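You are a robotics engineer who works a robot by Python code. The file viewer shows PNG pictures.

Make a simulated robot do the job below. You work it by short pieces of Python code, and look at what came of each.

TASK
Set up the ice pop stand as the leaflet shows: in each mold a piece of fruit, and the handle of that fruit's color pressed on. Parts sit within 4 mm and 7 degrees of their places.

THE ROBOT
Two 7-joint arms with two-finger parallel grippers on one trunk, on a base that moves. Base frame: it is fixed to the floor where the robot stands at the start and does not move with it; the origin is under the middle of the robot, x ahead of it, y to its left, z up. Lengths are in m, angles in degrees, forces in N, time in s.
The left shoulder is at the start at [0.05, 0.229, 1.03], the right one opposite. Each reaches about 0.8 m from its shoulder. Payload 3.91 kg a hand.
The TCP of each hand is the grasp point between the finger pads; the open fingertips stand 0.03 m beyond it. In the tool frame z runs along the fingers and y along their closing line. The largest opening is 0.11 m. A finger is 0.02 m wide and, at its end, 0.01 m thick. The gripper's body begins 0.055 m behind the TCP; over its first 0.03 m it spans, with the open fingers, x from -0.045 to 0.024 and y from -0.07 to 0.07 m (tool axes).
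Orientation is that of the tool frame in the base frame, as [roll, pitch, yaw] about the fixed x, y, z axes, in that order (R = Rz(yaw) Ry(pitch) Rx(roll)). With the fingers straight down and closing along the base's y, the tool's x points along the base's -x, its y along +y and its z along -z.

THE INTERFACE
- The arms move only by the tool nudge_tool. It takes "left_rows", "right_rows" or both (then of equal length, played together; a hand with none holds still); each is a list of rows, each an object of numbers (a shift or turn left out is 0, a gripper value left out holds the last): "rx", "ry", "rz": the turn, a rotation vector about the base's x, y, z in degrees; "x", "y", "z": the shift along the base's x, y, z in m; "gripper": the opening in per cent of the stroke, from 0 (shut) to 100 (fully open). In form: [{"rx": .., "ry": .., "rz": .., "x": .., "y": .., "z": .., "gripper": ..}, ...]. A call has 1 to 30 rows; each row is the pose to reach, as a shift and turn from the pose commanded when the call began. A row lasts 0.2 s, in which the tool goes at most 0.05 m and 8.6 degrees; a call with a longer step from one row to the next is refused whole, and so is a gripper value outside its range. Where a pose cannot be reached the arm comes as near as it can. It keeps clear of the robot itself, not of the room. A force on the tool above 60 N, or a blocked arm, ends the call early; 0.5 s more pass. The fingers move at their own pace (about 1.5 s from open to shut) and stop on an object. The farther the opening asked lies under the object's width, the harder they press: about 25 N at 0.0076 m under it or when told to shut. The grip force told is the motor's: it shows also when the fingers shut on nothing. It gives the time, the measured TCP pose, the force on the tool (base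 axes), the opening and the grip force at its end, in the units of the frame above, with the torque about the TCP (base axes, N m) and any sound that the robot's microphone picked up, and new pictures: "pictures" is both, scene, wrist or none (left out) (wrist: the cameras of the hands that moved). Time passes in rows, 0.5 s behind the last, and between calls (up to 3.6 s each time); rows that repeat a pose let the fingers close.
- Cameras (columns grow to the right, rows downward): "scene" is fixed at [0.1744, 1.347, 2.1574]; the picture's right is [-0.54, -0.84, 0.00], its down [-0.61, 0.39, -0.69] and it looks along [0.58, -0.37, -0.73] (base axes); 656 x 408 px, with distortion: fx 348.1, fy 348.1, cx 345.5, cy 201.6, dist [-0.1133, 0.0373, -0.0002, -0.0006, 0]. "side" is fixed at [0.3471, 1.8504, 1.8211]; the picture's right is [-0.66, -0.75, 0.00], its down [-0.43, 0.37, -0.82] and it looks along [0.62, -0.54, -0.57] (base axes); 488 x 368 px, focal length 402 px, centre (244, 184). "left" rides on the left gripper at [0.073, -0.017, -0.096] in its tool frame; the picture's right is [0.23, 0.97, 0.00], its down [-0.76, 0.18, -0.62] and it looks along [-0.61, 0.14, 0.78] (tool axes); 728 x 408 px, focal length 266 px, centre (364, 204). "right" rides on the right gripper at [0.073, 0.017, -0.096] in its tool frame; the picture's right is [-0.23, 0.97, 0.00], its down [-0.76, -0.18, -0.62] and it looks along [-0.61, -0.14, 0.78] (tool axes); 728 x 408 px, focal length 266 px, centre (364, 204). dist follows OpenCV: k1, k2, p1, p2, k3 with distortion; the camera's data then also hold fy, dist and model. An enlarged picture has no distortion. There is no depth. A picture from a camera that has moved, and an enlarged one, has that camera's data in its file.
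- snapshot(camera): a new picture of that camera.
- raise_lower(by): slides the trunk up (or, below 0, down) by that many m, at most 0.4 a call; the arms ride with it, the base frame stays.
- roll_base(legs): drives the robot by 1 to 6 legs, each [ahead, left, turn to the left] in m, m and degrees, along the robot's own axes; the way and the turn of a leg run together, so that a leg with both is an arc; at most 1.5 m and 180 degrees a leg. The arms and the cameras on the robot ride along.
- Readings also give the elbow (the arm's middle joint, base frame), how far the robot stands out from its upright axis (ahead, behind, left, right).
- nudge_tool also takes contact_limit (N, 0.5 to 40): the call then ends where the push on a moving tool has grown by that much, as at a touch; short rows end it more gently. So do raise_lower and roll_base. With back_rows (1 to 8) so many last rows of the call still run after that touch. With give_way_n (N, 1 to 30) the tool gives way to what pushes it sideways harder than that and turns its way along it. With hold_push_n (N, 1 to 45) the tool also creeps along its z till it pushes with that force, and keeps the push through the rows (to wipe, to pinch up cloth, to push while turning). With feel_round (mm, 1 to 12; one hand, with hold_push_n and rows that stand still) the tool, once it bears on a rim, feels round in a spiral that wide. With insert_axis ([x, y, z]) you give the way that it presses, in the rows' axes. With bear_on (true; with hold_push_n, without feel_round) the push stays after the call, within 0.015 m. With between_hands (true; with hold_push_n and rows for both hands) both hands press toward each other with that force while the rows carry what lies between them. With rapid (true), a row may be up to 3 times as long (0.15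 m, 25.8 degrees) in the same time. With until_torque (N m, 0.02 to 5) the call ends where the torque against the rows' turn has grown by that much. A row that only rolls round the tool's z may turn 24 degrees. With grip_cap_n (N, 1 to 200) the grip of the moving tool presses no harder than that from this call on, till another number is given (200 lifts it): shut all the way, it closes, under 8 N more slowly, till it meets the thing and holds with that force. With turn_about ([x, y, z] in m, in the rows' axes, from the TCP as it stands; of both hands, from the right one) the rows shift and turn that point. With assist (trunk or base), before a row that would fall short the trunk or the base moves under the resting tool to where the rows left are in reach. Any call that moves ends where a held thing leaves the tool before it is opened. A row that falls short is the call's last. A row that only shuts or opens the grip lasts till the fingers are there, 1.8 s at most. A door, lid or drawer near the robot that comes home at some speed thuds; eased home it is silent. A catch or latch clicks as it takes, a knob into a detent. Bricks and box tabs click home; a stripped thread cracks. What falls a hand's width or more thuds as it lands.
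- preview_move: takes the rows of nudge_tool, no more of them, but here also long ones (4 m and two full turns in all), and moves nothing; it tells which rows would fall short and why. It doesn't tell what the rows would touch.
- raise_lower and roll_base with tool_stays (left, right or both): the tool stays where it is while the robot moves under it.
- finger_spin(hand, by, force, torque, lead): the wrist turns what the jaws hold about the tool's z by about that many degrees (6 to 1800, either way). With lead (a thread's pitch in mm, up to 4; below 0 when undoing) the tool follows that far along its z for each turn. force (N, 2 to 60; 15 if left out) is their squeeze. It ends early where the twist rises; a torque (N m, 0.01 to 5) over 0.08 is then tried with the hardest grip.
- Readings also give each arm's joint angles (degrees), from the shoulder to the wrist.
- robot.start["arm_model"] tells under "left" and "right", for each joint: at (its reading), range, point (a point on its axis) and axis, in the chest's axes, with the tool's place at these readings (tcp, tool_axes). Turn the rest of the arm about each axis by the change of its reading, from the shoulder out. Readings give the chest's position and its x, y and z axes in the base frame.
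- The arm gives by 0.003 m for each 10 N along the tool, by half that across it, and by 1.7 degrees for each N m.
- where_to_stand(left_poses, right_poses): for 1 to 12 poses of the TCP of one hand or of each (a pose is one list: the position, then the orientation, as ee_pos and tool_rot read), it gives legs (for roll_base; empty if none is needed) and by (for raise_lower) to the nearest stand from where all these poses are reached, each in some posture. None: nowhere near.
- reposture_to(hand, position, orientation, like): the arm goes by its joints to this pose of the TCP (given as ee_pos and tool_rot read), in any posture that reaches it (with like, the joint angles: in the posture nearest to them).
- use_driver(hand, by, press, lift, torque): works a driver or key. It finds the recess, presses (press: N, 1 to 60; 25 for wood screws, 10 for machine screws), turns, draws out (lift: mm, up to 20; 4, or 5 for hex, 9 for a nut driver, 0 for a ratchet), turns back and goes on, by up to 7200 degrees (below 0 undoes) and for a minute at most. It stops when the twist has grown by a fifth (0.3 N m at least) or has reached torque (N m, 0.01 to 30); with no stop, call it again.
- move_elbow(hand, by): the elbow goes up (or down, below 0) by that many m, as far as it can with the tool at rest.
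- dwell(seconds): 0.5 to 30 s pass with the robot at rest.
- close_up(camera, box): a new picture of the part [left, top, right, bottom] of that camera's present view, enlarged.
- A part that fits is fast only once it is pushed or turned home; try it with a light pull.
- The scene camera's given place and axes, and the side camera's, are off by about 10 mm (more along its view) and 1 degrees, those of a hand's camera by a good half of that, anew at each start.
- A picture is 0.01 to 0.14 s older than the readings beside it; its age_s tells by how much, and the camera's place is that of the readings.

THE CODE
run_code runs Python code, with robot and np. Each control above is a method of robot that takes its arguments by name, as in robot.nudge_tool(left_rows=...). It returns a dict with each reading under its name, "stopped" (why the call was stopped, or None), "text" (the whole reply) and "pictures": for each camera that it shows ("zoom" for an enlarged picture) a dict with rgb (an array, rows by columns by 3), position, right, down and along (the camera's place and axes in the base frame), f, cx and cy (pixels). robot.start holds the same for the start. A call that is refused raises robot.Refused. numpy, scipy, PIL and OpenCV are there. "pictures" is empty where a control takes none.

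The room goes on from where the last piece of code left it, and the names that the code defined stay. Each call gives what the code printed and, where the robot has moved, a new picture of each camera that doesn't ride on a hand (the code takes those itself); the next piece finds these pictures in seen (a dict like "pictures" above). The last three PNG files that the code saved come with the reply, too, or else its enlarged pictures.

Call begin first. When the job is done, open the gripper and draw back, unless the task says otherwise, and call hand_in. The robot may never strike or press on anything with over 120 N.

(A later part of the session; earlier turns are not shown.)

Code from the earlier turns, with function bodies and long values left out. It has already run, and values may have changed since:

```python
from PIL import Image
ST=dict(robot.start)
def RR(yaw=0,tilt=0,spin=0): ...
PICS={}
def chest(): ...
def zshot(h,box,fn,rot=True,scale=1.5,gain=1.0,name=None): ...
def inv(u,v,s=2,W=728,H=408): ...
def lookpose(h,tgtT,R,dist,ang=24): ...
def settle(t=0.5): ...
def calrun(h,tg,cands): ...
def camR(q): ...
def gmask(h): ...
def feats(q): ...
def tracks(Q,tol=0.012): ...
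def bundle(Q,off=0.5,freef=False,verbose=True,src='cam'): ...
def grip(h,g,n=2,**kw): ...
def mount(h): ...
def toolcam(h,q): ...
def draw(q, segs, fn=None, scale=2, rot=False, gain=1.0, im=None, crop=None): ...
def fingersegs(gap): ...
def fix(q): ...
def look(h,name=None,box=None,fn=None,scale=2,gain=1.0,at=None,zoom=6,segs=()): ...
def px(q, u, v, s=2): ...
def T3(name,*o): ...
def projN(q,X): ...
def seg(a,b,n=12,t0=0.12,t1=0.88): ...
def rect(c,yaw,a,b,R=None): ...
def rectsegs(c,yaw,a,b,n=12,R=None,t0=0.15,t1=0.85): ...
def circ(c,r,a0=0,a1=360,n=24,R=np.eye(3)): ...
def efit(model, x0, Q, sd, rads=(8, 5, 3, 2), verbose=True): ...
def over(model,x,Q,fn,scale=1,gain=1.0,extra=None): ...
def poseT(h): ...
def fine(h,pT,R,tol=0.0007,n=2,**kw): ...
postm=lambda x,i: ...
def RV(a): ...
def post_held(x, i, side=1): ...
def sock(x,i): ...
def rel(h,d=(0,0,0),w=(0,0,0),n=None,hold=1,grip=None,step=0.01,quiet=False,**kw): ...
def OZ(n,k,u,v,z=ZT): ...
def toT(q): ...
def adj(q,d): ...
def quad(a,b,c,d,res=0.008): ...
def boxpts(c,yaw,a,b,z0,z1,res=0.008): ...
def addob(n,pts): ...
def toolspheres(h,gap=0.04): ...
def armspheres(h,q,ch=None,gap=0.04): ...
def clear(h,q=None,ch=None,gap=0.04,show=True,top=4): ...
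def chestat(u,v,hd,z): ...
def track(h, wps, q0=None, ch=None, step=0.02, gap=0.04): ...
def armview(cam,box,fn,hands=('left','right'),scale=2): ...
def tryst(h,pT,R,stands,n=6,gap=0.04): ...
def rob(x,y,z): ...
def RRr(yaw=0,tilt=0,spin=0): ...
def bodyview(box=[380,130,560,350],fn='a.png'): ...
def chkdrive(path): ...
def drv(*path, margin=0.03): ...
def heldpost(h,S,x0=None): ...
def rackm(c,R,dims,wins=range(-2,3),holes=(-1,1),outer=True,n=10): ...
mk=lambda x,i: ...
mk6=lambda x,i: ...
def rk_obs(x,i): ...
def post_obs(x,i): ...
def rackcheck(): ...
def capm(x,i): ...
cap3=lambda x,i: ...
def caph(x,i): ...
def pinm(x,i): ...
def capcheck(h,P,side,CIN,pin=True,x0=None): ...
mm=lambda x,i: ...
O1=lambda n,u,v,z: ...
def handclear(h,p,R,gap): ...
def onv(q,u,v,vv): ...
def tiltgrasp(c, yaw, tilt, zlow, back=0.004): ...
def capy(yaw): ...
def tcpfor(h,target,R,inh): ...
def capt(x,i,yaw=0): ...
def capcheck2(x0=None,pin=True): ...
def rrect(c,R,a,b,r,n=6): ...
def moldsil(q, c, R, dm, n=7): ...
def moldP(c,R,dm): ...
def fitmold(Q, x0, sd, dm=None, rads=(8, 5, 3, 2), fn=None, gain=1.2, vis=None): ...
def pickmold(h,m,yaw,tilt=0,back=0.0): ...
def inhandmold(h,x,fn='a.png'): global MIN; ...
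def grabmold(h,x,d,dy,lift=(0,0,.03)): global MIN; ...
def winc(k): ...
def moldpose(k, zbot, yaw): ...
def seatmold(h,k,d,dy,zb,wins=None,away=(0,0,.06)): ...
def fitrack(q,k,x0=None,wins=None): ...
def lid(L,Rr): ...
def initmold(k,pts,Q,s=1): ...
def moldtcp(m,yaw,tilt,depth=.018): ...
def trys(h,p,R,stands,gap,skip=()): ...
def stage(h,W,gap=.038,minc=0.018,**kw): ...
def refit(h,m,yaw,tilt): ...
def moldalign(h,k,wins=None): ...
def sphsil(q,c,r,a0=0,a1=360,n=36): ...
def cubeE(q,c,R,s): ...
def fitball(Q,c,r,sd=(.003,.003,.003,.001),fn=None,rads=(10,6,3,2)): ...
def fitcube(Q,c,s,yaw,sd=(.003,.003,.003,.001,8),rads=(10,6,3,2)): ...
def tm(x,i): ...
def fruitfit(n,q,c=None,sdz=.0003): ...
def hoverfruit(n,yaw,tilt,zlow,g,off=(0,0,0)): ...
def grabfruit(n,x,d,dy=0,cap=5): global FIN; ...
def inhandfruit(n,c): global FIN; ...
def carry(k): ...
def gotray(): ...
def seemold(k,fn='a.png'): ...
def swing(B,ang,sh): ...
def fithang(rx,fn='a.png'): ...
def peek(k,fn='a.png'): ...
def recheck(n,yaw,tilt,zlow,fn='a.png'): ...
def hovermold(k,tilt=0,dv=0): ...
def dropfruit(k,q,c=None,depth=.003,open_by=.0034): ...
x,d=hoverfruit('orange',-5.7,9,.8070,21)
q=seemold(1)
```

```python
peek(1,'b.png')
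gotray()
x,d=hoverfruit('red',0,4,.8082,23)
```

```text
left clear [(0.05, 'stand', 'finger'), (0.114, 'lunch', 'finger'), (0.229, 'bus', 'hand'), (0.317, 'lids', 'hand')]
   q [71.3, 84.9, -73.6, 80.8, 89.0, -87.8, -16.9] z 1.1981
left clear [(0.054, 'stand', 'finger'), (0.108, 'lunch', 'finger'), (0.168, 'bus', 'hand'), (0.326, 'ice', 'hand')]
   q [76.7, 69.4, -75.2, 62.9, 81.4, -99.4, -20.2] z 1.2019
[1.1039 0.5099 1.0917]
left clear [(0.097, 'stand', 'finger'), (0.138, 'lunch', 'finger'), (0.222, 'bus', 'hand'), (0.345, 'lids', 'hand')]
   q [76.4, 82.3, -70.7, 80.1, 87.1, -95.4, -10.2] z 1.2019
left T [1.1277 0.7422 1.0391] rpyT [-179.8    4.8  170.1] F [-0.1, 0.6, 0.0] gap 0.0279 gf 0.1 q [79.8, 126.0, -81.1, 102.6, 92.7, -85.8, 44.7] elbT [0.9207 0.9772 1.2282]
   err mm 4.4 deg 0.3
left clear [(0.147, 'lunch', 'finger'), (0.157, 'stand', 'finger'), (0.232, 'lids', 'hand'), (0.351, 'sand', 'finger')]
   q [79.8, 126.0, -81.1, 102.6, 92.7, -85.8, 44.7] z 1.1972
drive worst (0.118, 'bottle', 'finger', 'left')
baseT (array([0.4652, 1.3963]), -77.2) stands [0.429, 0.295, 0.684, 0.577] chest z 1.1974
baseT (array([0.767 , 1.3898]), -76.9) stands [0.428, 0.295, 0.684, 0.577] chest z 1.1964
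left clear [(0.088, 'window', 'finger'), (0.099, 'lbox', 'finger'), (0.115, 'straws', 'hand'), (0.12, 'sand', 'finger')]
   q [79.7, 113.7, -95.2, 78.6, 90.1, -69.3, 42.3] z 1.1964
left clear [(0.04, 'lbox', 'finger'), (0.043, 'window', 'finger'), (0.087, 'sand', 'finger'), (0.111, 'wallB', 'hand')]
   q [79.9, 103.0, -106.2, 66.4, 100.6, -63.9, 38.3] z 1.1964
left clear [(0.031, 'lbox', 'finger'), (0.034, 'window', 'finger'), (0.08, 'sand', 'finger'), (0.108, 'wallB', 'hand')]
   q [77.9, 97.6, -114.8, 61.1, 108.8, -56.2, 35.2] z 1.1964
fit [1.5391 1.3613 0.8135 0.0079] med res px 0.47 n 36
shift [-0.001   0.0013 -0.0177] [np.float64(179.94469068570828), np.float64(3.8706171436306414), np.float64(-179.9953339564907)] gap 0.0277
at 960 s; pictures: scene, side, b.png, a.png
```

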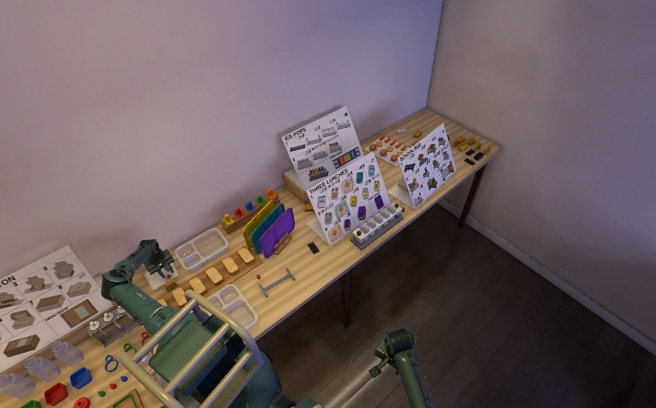

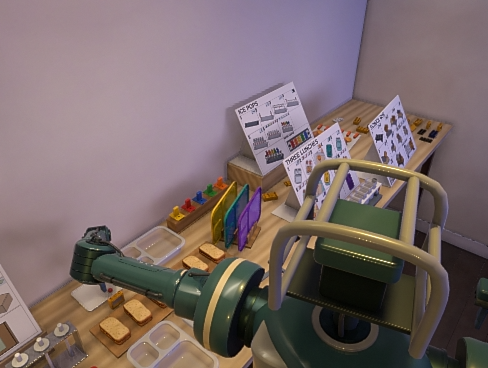

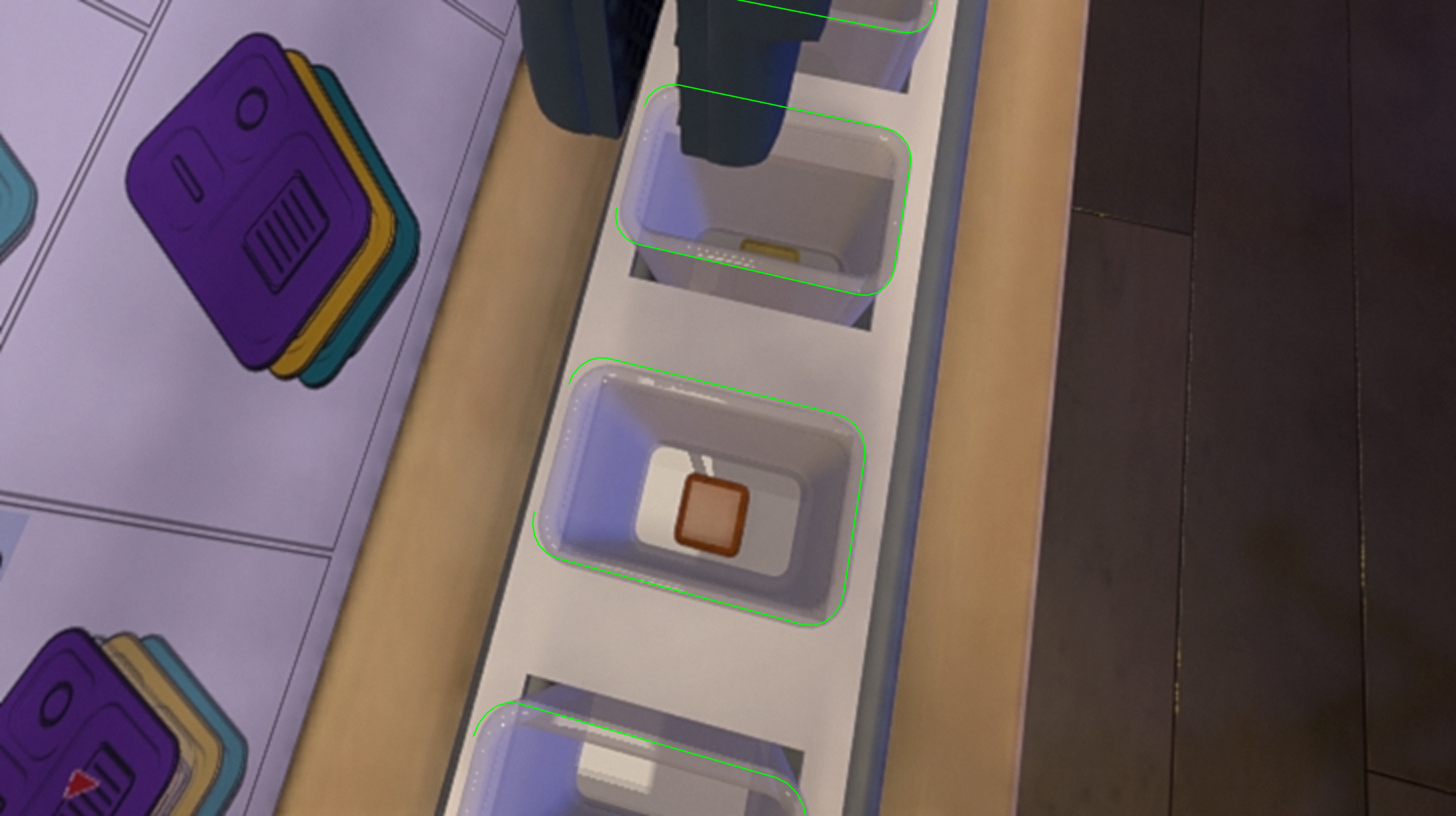

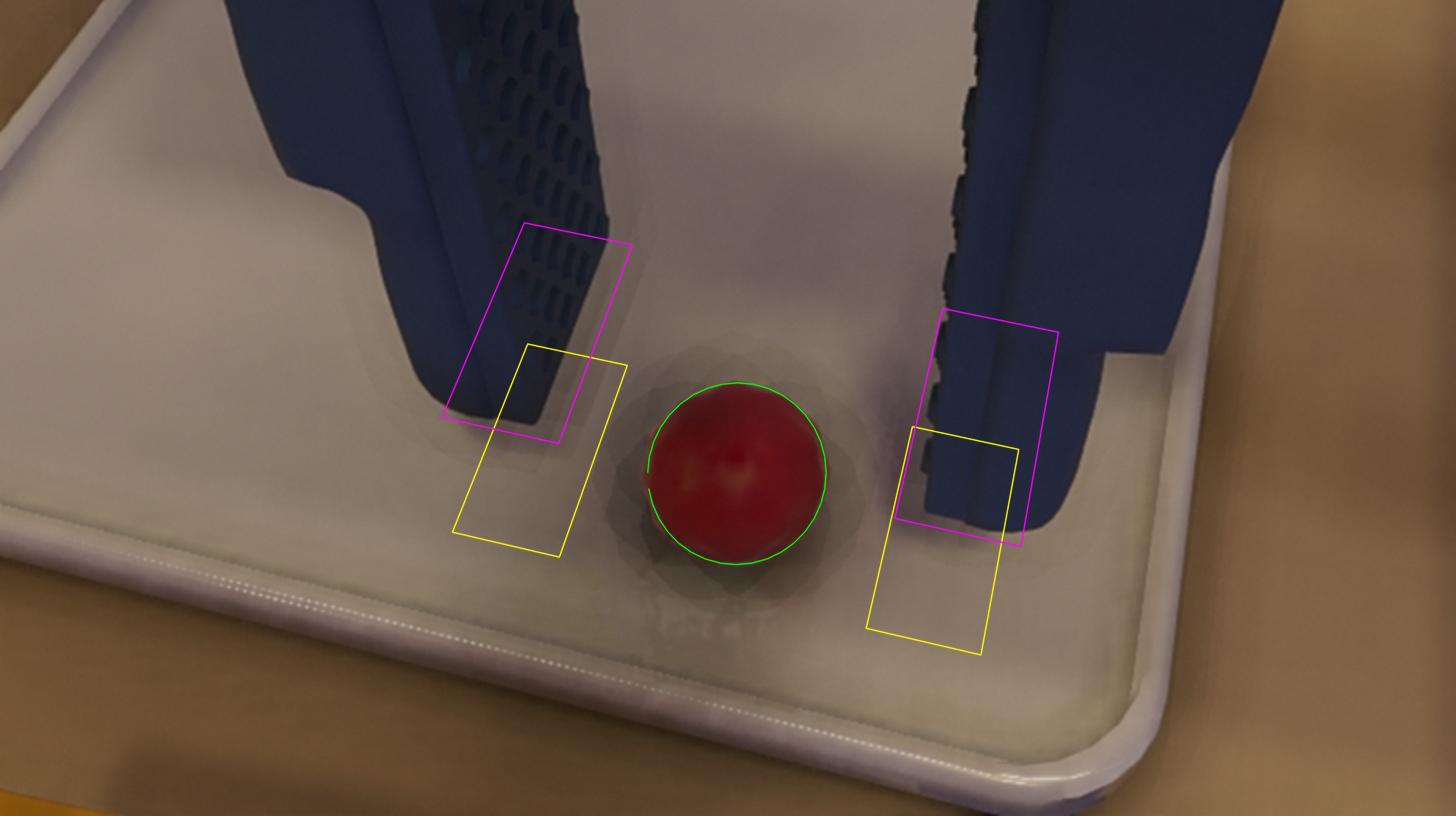

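```python
settle(1);print(ST['left_finger_gap']);grabfruit('red',x,d)
```

```text
0.0247
left [1.5373 1.3622 0.8393] [179.8   3.8 179.8] F_T [0.3 0.9 0. ] M_T [-0.04 -0.01  0.02] gap 0.0247
left gap 0.0147 gf 5.9 F [0.2, 0.5, -0.6]
left [1.5386 1.3616 0.8691] [179.9   3.9 179.9] F_T [-0.6 -1.6  0.2] M_T [ 0.02  0.01 -0.01] gap 0.0147
fit [1.5396 1.3623 0.8424 0.0079] med res px 0.45 n 29
in hand [ 0.0004 -0.0001  0.0263]
at 968 s; pictures: scene, side, b.png, a.png
```

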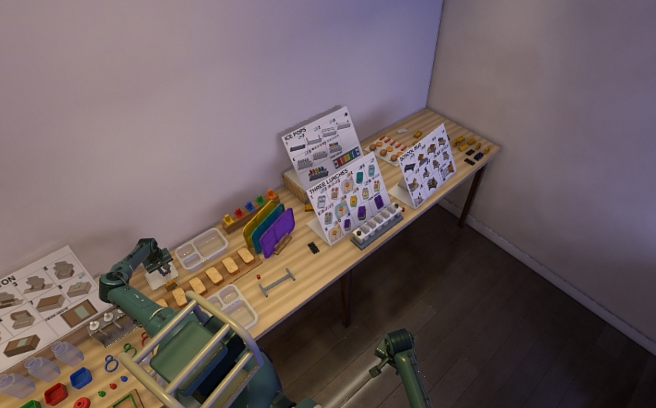

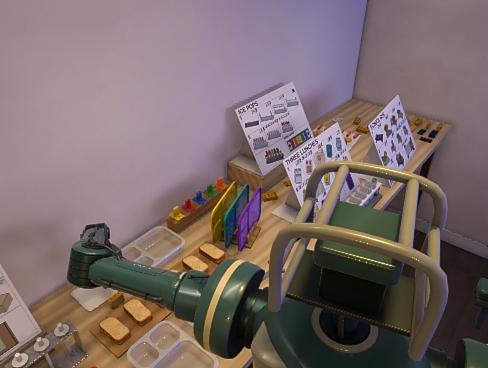

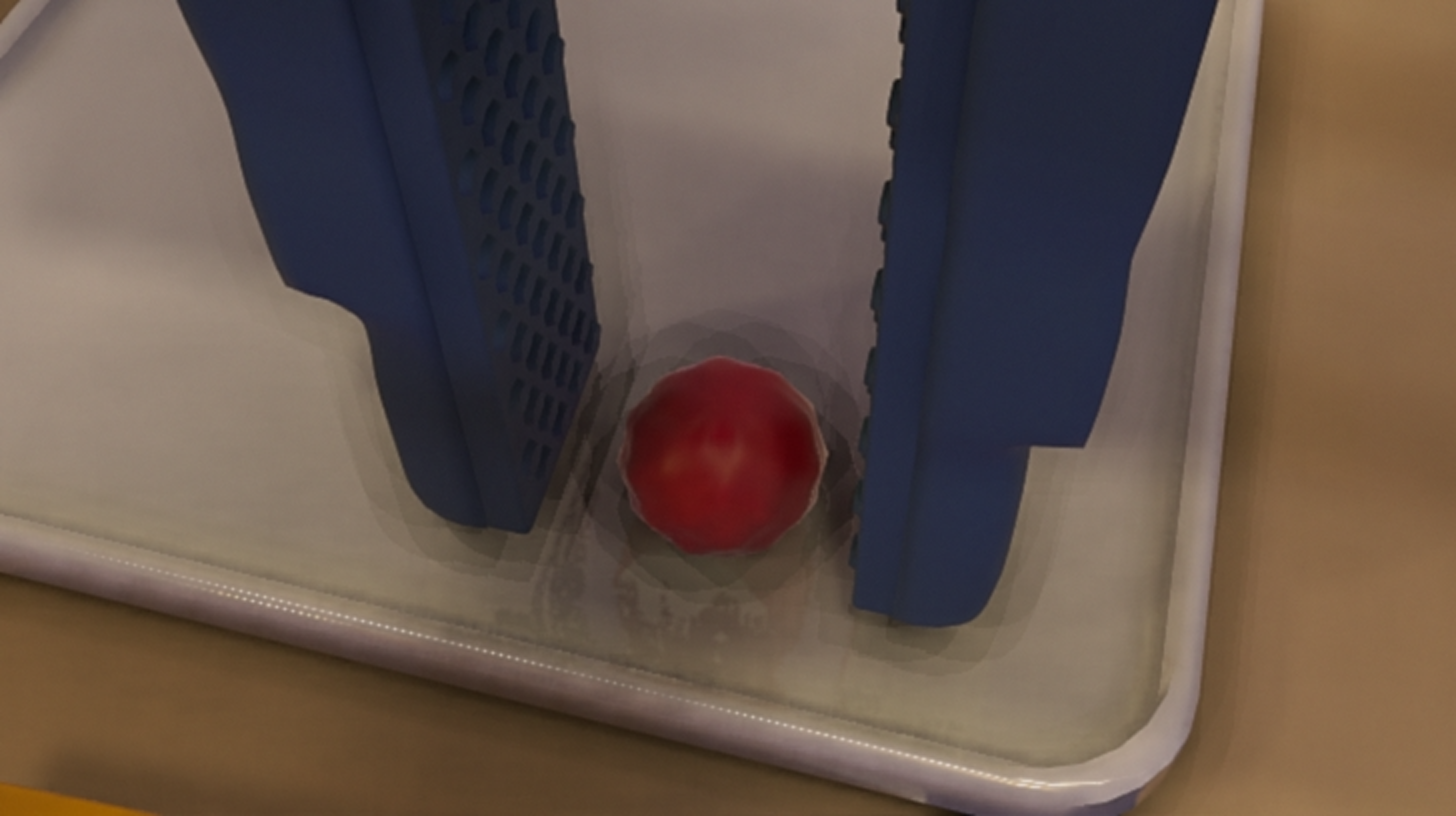

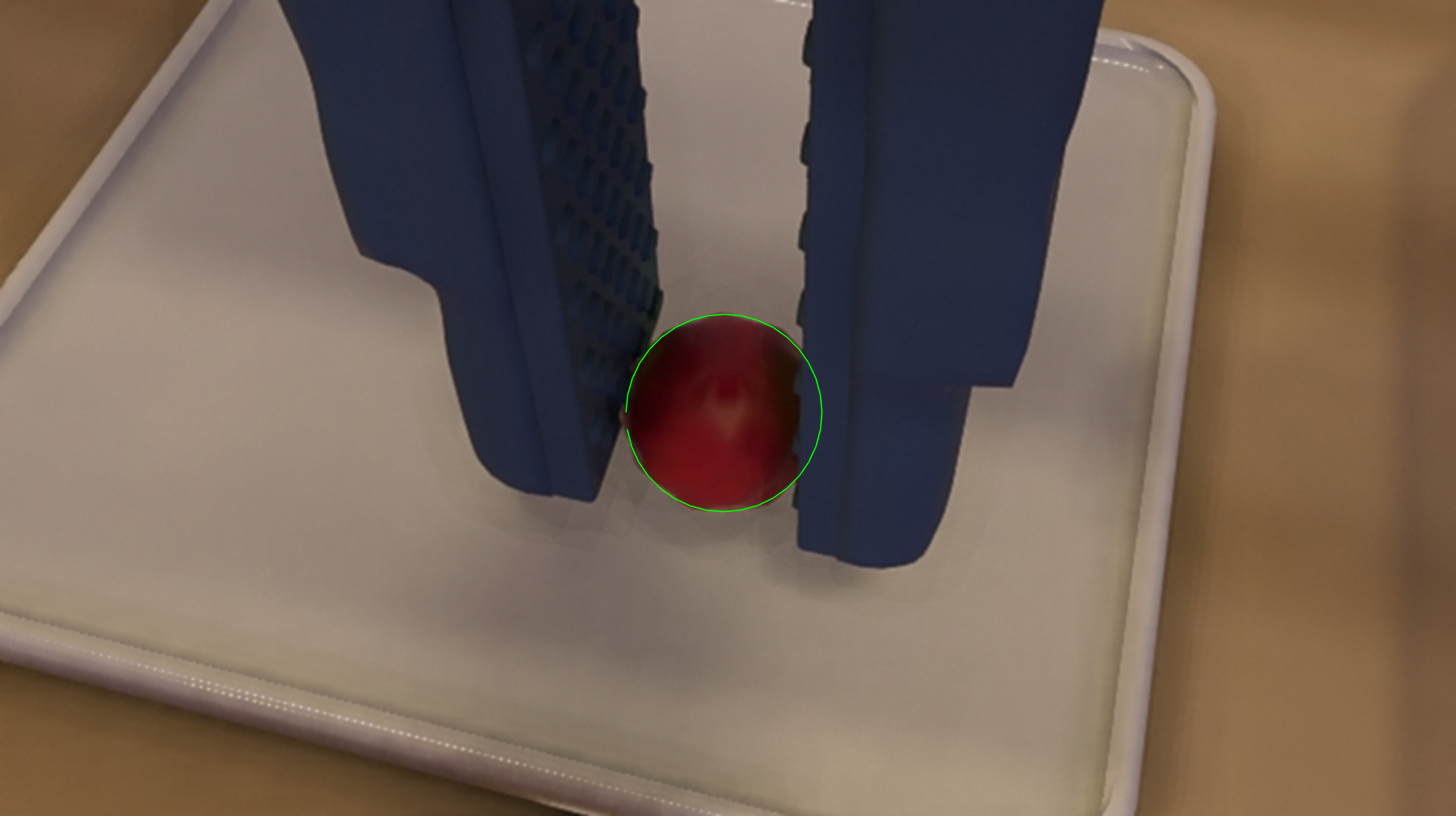

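```python
settle(3);inhandfruit('red',FIN);assert abs(FIN[2]-.0263)<.001
carry(2);hovermold(2,0,0);q=seemold(2)
```

```text
fit [1.5397 1.3623 0.8423 0.008 ] med res px 0.54 n 29
in hand [ 0.0003 -0.0001  0.0264]
left clear [(0.093, 'window', 'finger'), (0.095, 'lbox', 'finger'), (0.119, 'sand', 'finger'), (0.131, 'wallB', 'hand')]
   q [79.7, 109.9, -90.8, 76.5, 93.2, -77.9, 43.2] z 1.1913
left T [1.4412 1.3737 1.0409] rpyT [179.9   4.9 170. ] F [0.2, -0.5, -0.1] gap 0.0147 gf 5.9 q [78.9, 123.7, -79.5, 99.7, 92.9, -86.6, 43.3] elbT [1.2305 1.603  1.2261]
   err mm 4.0 deg 0.1
left clear [(0.151, 'straws', 'finger'), (0.162, 'window', 'finger'), (0.167, 'bottle', 'upper'), (0.168, 'lbox', 'finger')]
   q [78.9, 123.7, -79.5, 99.7, 92.9, -86.6, 43.3] z 1.1913
drive worst (0.131, 'bottle', 'finger', 'left')
baseT (array([0.469 , 1.3892]), -76.4) stands [0.428, 0.295, 0.694, 0.576] chest z 1.193
baseT (array([0.4657, 0.8081]), -77.10000000000001) stands [0.429, 0.295, 0.694, 0.576] chest z 1.1933
0.0147 [1.1408 0.7834 1.0382]
left T [1.1109 0.5613 1.0014] rpyT [-180.     0.1   90.1] F [0.1, 0.7, -0.1] gap 0.0147 gf 5.7 q [74.6, 87.0, -73.8, 84.1, 89.1, -90.6, -15.8] elbT [1.01   0.8449 1.1877]
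   err mm 3.6 deg 0.1
left clear [(0.068, 'stand', 'finger'), (0.128, 'lunch', 'finger'), (0.286, 'lids', 'hand'), (0.29, 'bus', 'hand')]
   q [74.6, 87.0, -73.8, 84.1, 89.1, -90.6, -15.8] z 1.1933
left clear [(0.018, 'stand', 'finger'), (0.1, 'lunch', 'finger'), (0.275, 'bus', 'hand'), (0.277, 'lids', 'hand')]
   q [69.7, 83.8, -76.4, 80.2, 89.0, -83.1, -16.5] z 1.1933
left [1.1125 0.5487 0.9409] [180.    0.1  90.2] F_T [-0.7  0.1 -0.5] M_T [-0.   -0.01  0.  ] gap 0.0147
tip - centre [-0.8717 -0.6523 10.7881] [180.    0.1  90.2]
at 988 s; pictures: scene, side, a.png
```

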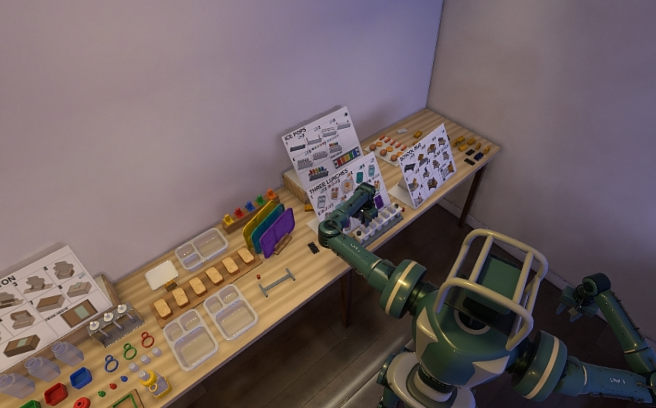

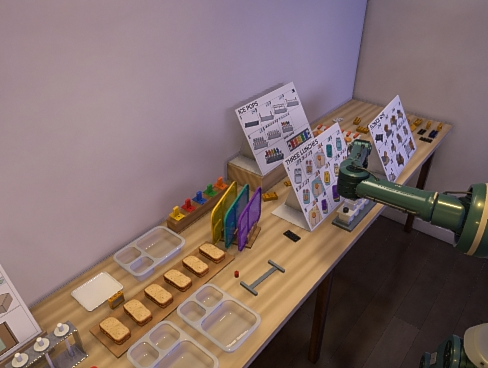

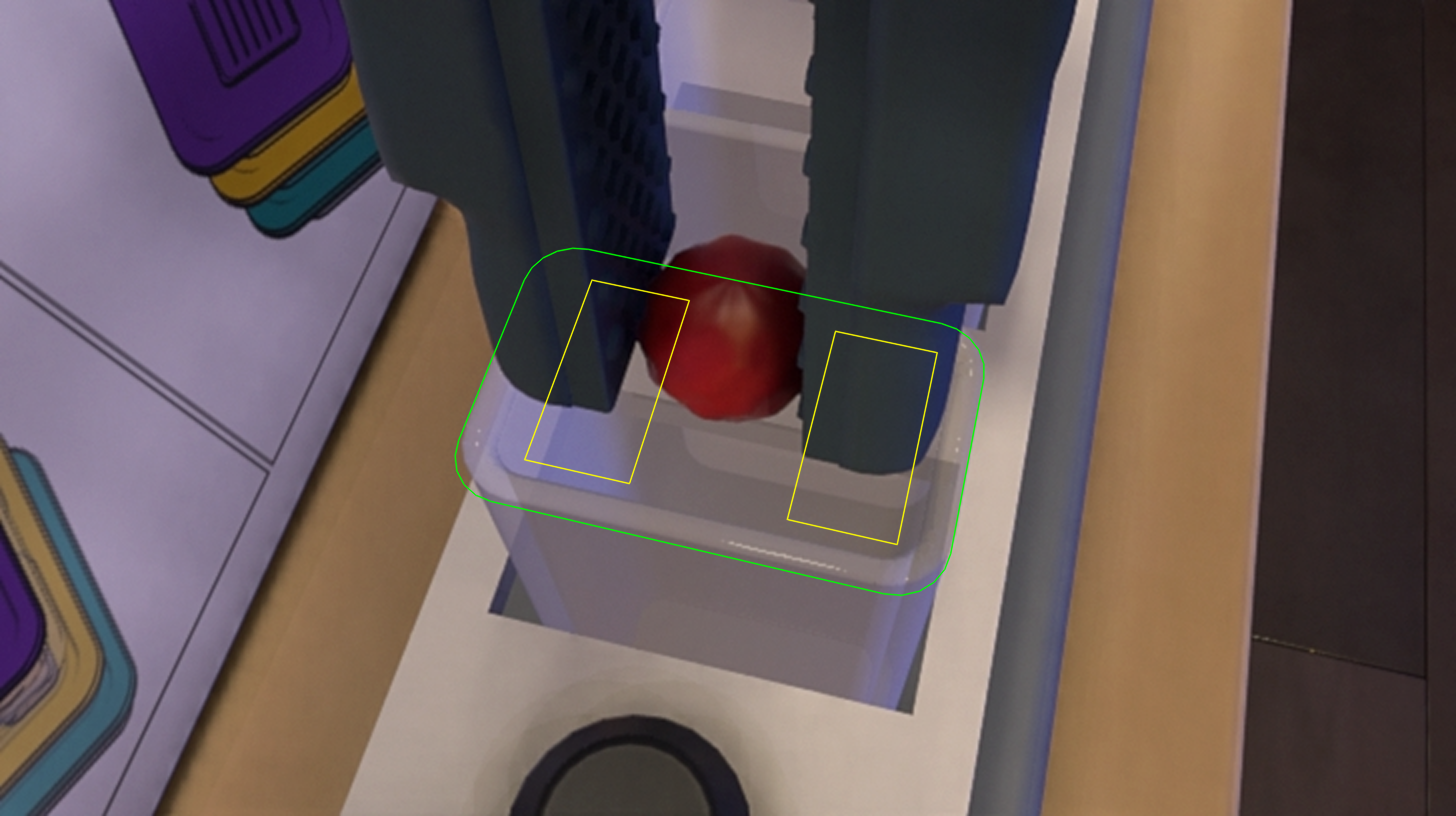

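```python
dropfruit(2,q,c=(1.1130,winc(2)[1]-.0004),depth=.0015,open_by=.0034)
```

```text
left [1.1116 0.5487 0.9285] [179.9   0.1  90.2] F_T [-0.   0.5  0. ] M_T [-0.01  0.    0.  ] gap 0.0147
left gap 0.018 gf 0.1 F [-1.1, -0.4, 0.3]
left gap 0.0073 gf 0.1 F [0.0, 0.0, 0.0]
left [1.1131 0.5496 0.9486] [179.9   0.1  89.9] F_T [-0.1  0.9  0. ] M_T [-0.01  0.01  0.  ] gap 0.0073
at 997 s; pictures: scene, side, a.png, b.png
```

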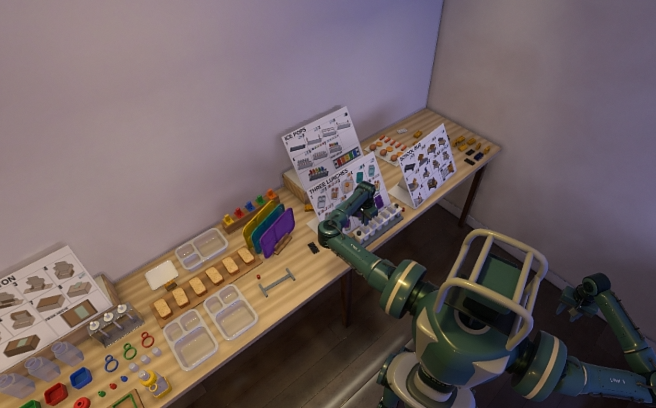

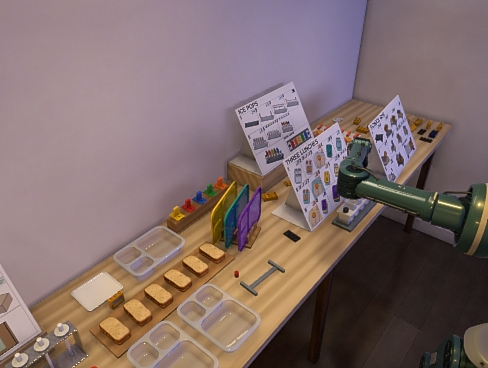

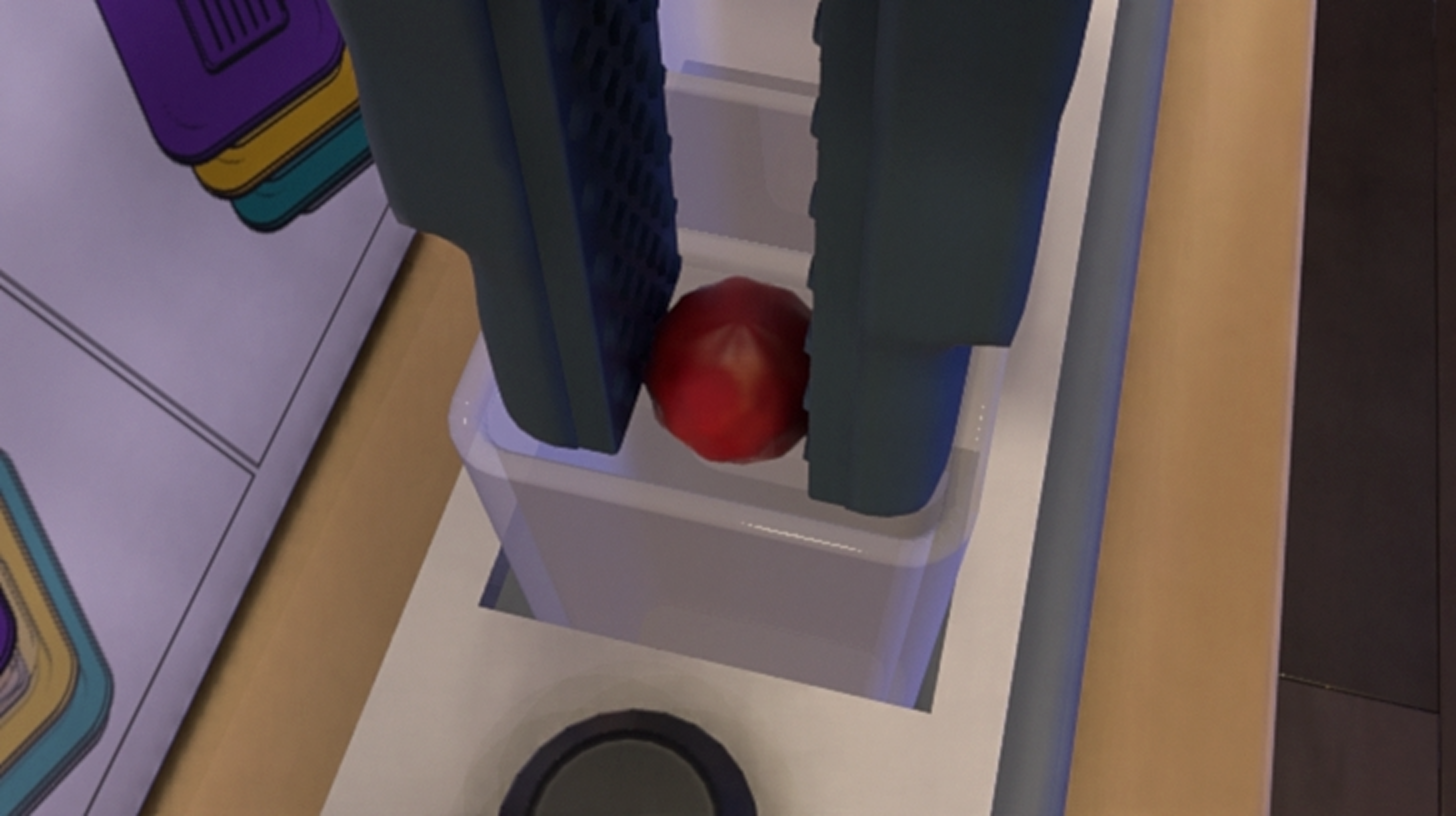

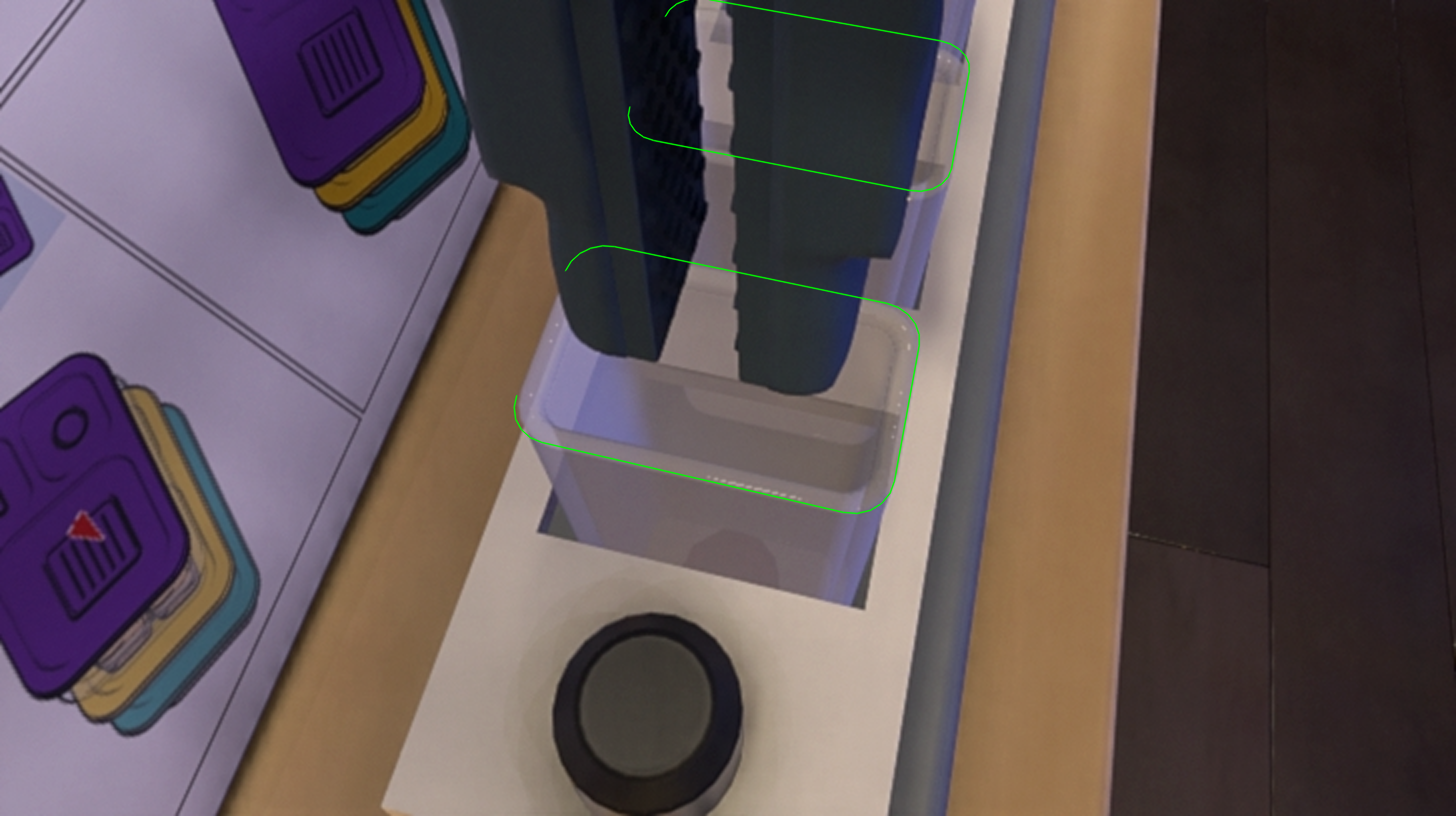

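```python
peek(2,'b.png');PICS['pkr']=PICS['pk']
stage('left',[((1.115,.55,1.02),RR(-90,0))],gap=.02)
drv((0.466,0.635,-77))
peek(-2,'a.png');PICS['pkb']=PICS['pk']
```

```text
left clear [(0.05, 'stand', 'finger'), (0.114, 'lunch', 'finger'), (0.275, 'bus', 'hand'), (0.286, 'lids', 'hand')]
   q [71.5, 84.2, -72.8, 81.0, 88.3, -88.5, -16.5] z 1.1933
left clear [(0.056, 'stand', 'finger'), (0.11, 'lunch', 'finger'), (0.211, 'bus', 'hand'), (0.324, 'lids', 'hand')]
   q [79.1, 68.1, -76.5, 61.9, 81.3, -100.7, -20.0] z 1.1948
[1.1037 0.5543 1.0939]
left clear [(0.086, 'stand', 'finger'), (0.133, 'lunch', 'finger'), (0.278, 'bus', 'hand'), (0.298, 'lids', 'hand')]
   q [76.9, 84.6, -72.5, 81.2, 88.5, -94.0, -16.6] z 1.1948
drive worst (0.086, 'stand', 'finger', 'left')
baseT (array([0.467 , 0.6392]), -76.9) stands [0.444, 0.295, 0.634, 0.577] chest z 1.1948
left clear [(0.05, 'stand', 'finger'), (0.096, 'bus', 'hand'), (0.114, 'lunch', 'finger'), (0.335, 'ice', 'hand')]
   q [73.3, 81.7, -74.1, 78.1, 88.1, -89.0, -16.8] z 1.1948
left clear [(0.04, 'bus', 'hand'), (0.055, 'stand', 'finger'), (0.109, 'lunch', 'finger'), (0.327, 'ice', 'hand')]
   q [78.5, 65.5, -74.8, 58.5, 79.6, -101.0, -21.0] z 1.1948
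[1.1038 0.3714 1.0932]
at 1005 s; pictures: scene, side, b.png, a.png
```

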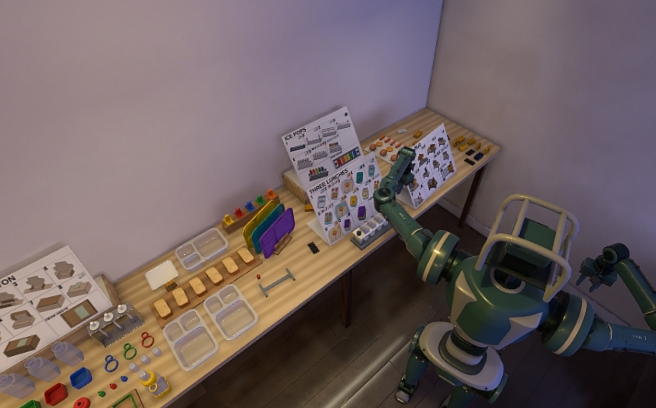

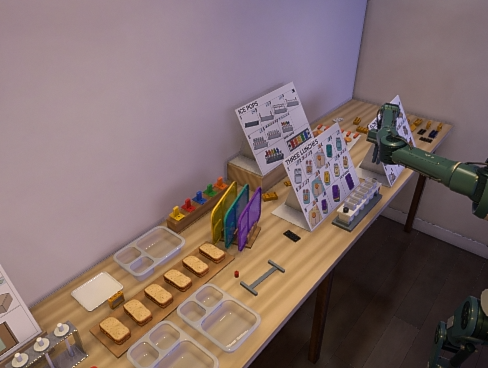

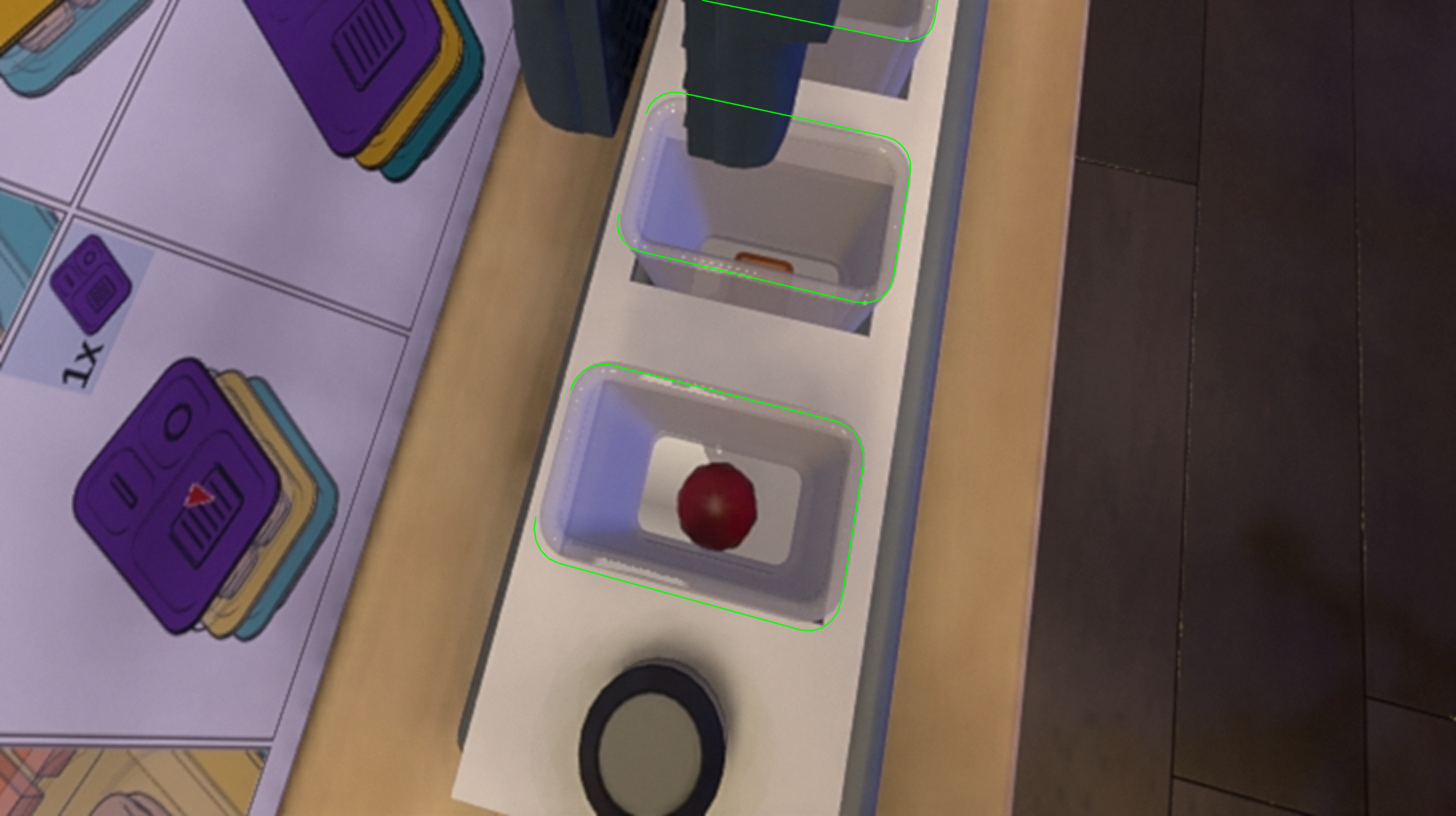

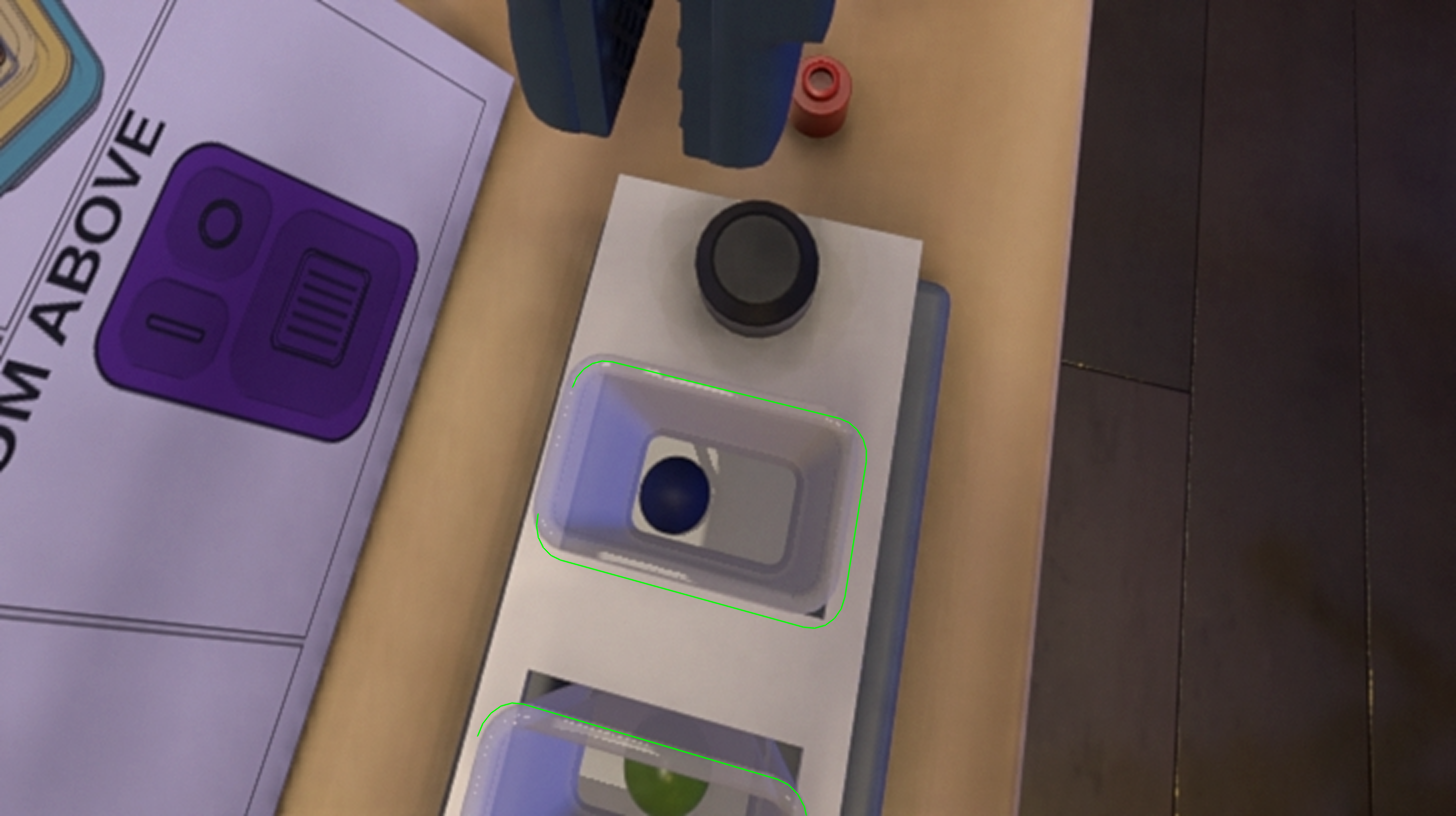

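```python
m=np.array([1.1140,.3645,.9003,0,0,0.])
p,R=moldtcp(m,-90,-12);print(handclear('left',p,R,.062))
stage('left',[(p+[0,0,.05],R)],gap=.062,grip=56,hold=6);settle()
q=look('left','bm',at=m[:3]-[0,0,.02],zoom=2.6)
def rimmodel(x,i):
    P=rect([x[0],x[1],.9000],x[2],.0458,.028);return [seg(P[k],P[(k+1)%4],14,.2,.8) for k in range(4)]
xr=efit(rimmodel,[m[0],m[1],0],[q],[.001,.001,1],rads=(5,3,2))
over(rimmodel,xr,[q],'a.png',2,1.2)
m[:2]=xr[:2];p,R=moldtcp(m,-90,-12);d=p-q['ptool'];print(d,ST['left_finger_gap'])
```

```text
[(0.004, 'stand'), (0.062, 'lunch'), (0.068, 'bus')]
left clear [(0.033, 'stand', 'finger'), (0.074, 'bus', 'hand'), (0.088, 'lunch', 'finger'), (0.326, 'ice', 'finger')]
   q [72.6, 73.6, -74.7, 70.4, 82.5, -98.1, -16.8] z 1.1948
fit [1.114  0.3646 0.4958] med res px 0.48 n 56
[ 0.0014 -0.001  -0.0515] 0.0613
at 1007 s; pictures: scene, side, a.png
```

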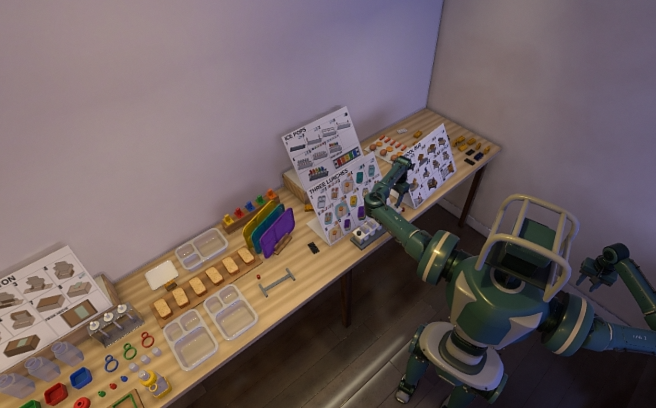

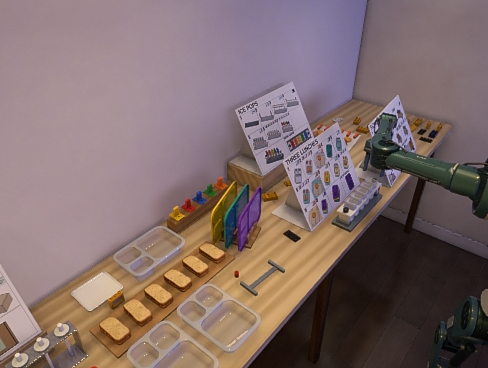

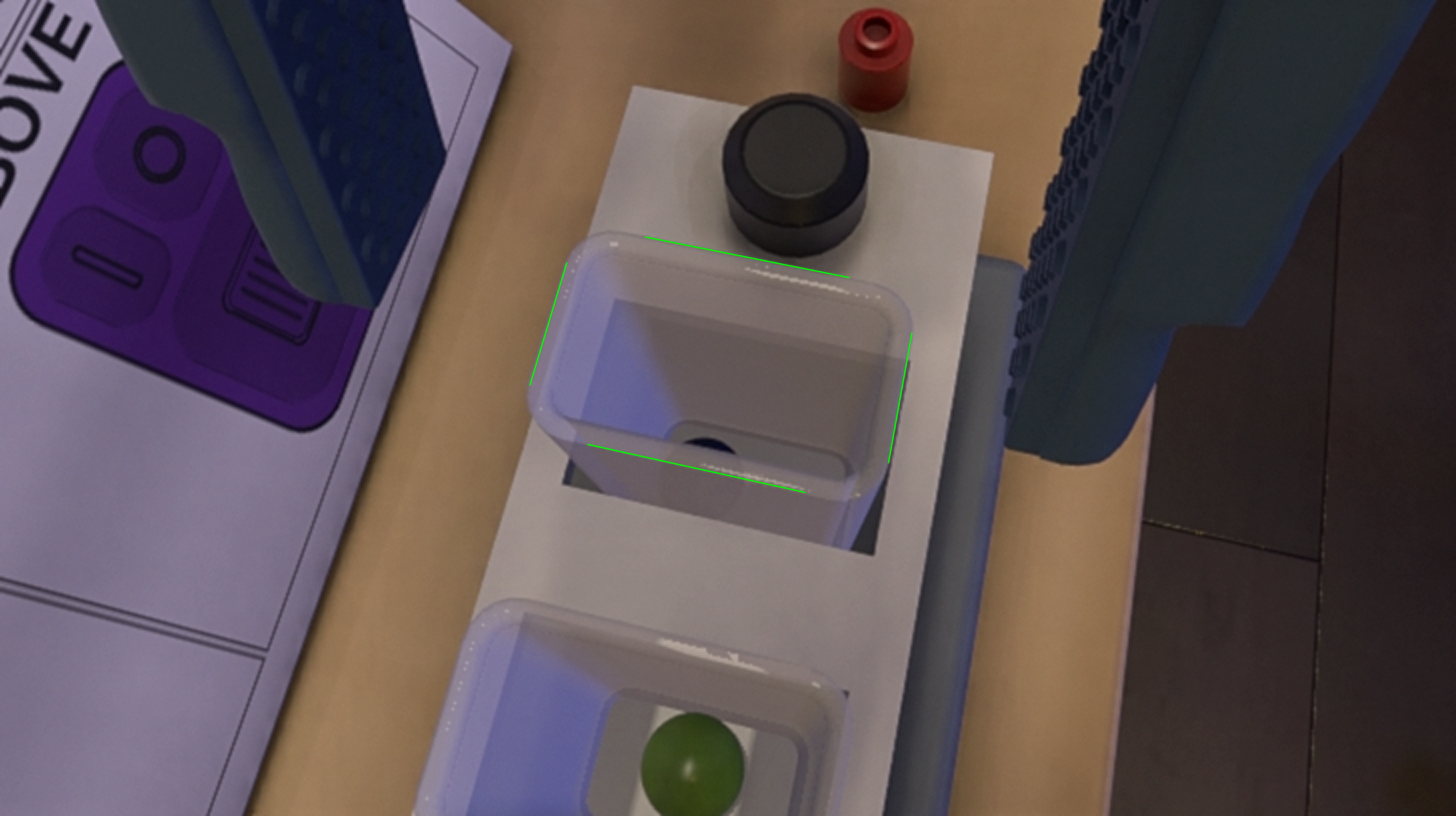

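```python
rel('left',[d[0],d[1],-.03],step=.006,hold=2);settle()
q=look('left','bm',at=m[:3]-[0,0,.02],zoom=2.6);xr=efit(rimmodel,[m[0],m[1],0],[q],[.001,.001,1],rads=(5,3,2))
m[:2]=xr[:2];p,R=moldtcp(m,-90,-12);d=p-q['ptool'];print(d)
rel('left',[d[0],d[1],0],quiet=True)
r=rel('left',[0,0,d[2]],step=.004,hold=2,contact_limit=3);assert not r['stopped']
grip('left',0,n=3,grip_cap_n=10);P0,R0=poseT('left')
rel('left',[0,0,.003],n=3,hold=2);settle()
def ballpic(fn,gain=1.6):
    p,R=poseT('left');q=look('left','bb',at=p+R@R0.T@(np.array([m[0],m[1],.845])-P0),zoom=4)
    im=q['rgb'].astype(float);im=np.clip((im-im.mean())*2.2+128,0,255).astype(np.uint8)
    Image.fromarray(im[::-1,::-1]).save(fn);return im[::-1,::-1]
ballpic('a.png');
```

```text
left [1.1161 0.3619 0.9337] [180.  -11.7  89.9] F_T [-0.5  0.4 -0.3] M_T [ 0.03 -0.02  0.  ] gap 0.0613
fit [1.115  0.3642 0.4142] med res px 0.30 n 56
[-0.0008  0.     -0.0201]
left [1.1146 0.3605 0.9136] [180.  -11.7  89.9] F_T [-0.3 -0.2 -0.4] M_T [ 0.02 -0.   -0.02] gap 0.0613
left gap 0.0454 gf 9.3 F [0.4, 0.1, -0.6]
left [1.1152 0.361  0.9165] [179.9 -11.6  89.9] F_T [-0.7  0.2  0.5] M_T [ 0.01 -0.   -0.01] gap 0.0454
at 1015 s; pictures: scene, side, a.png
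```

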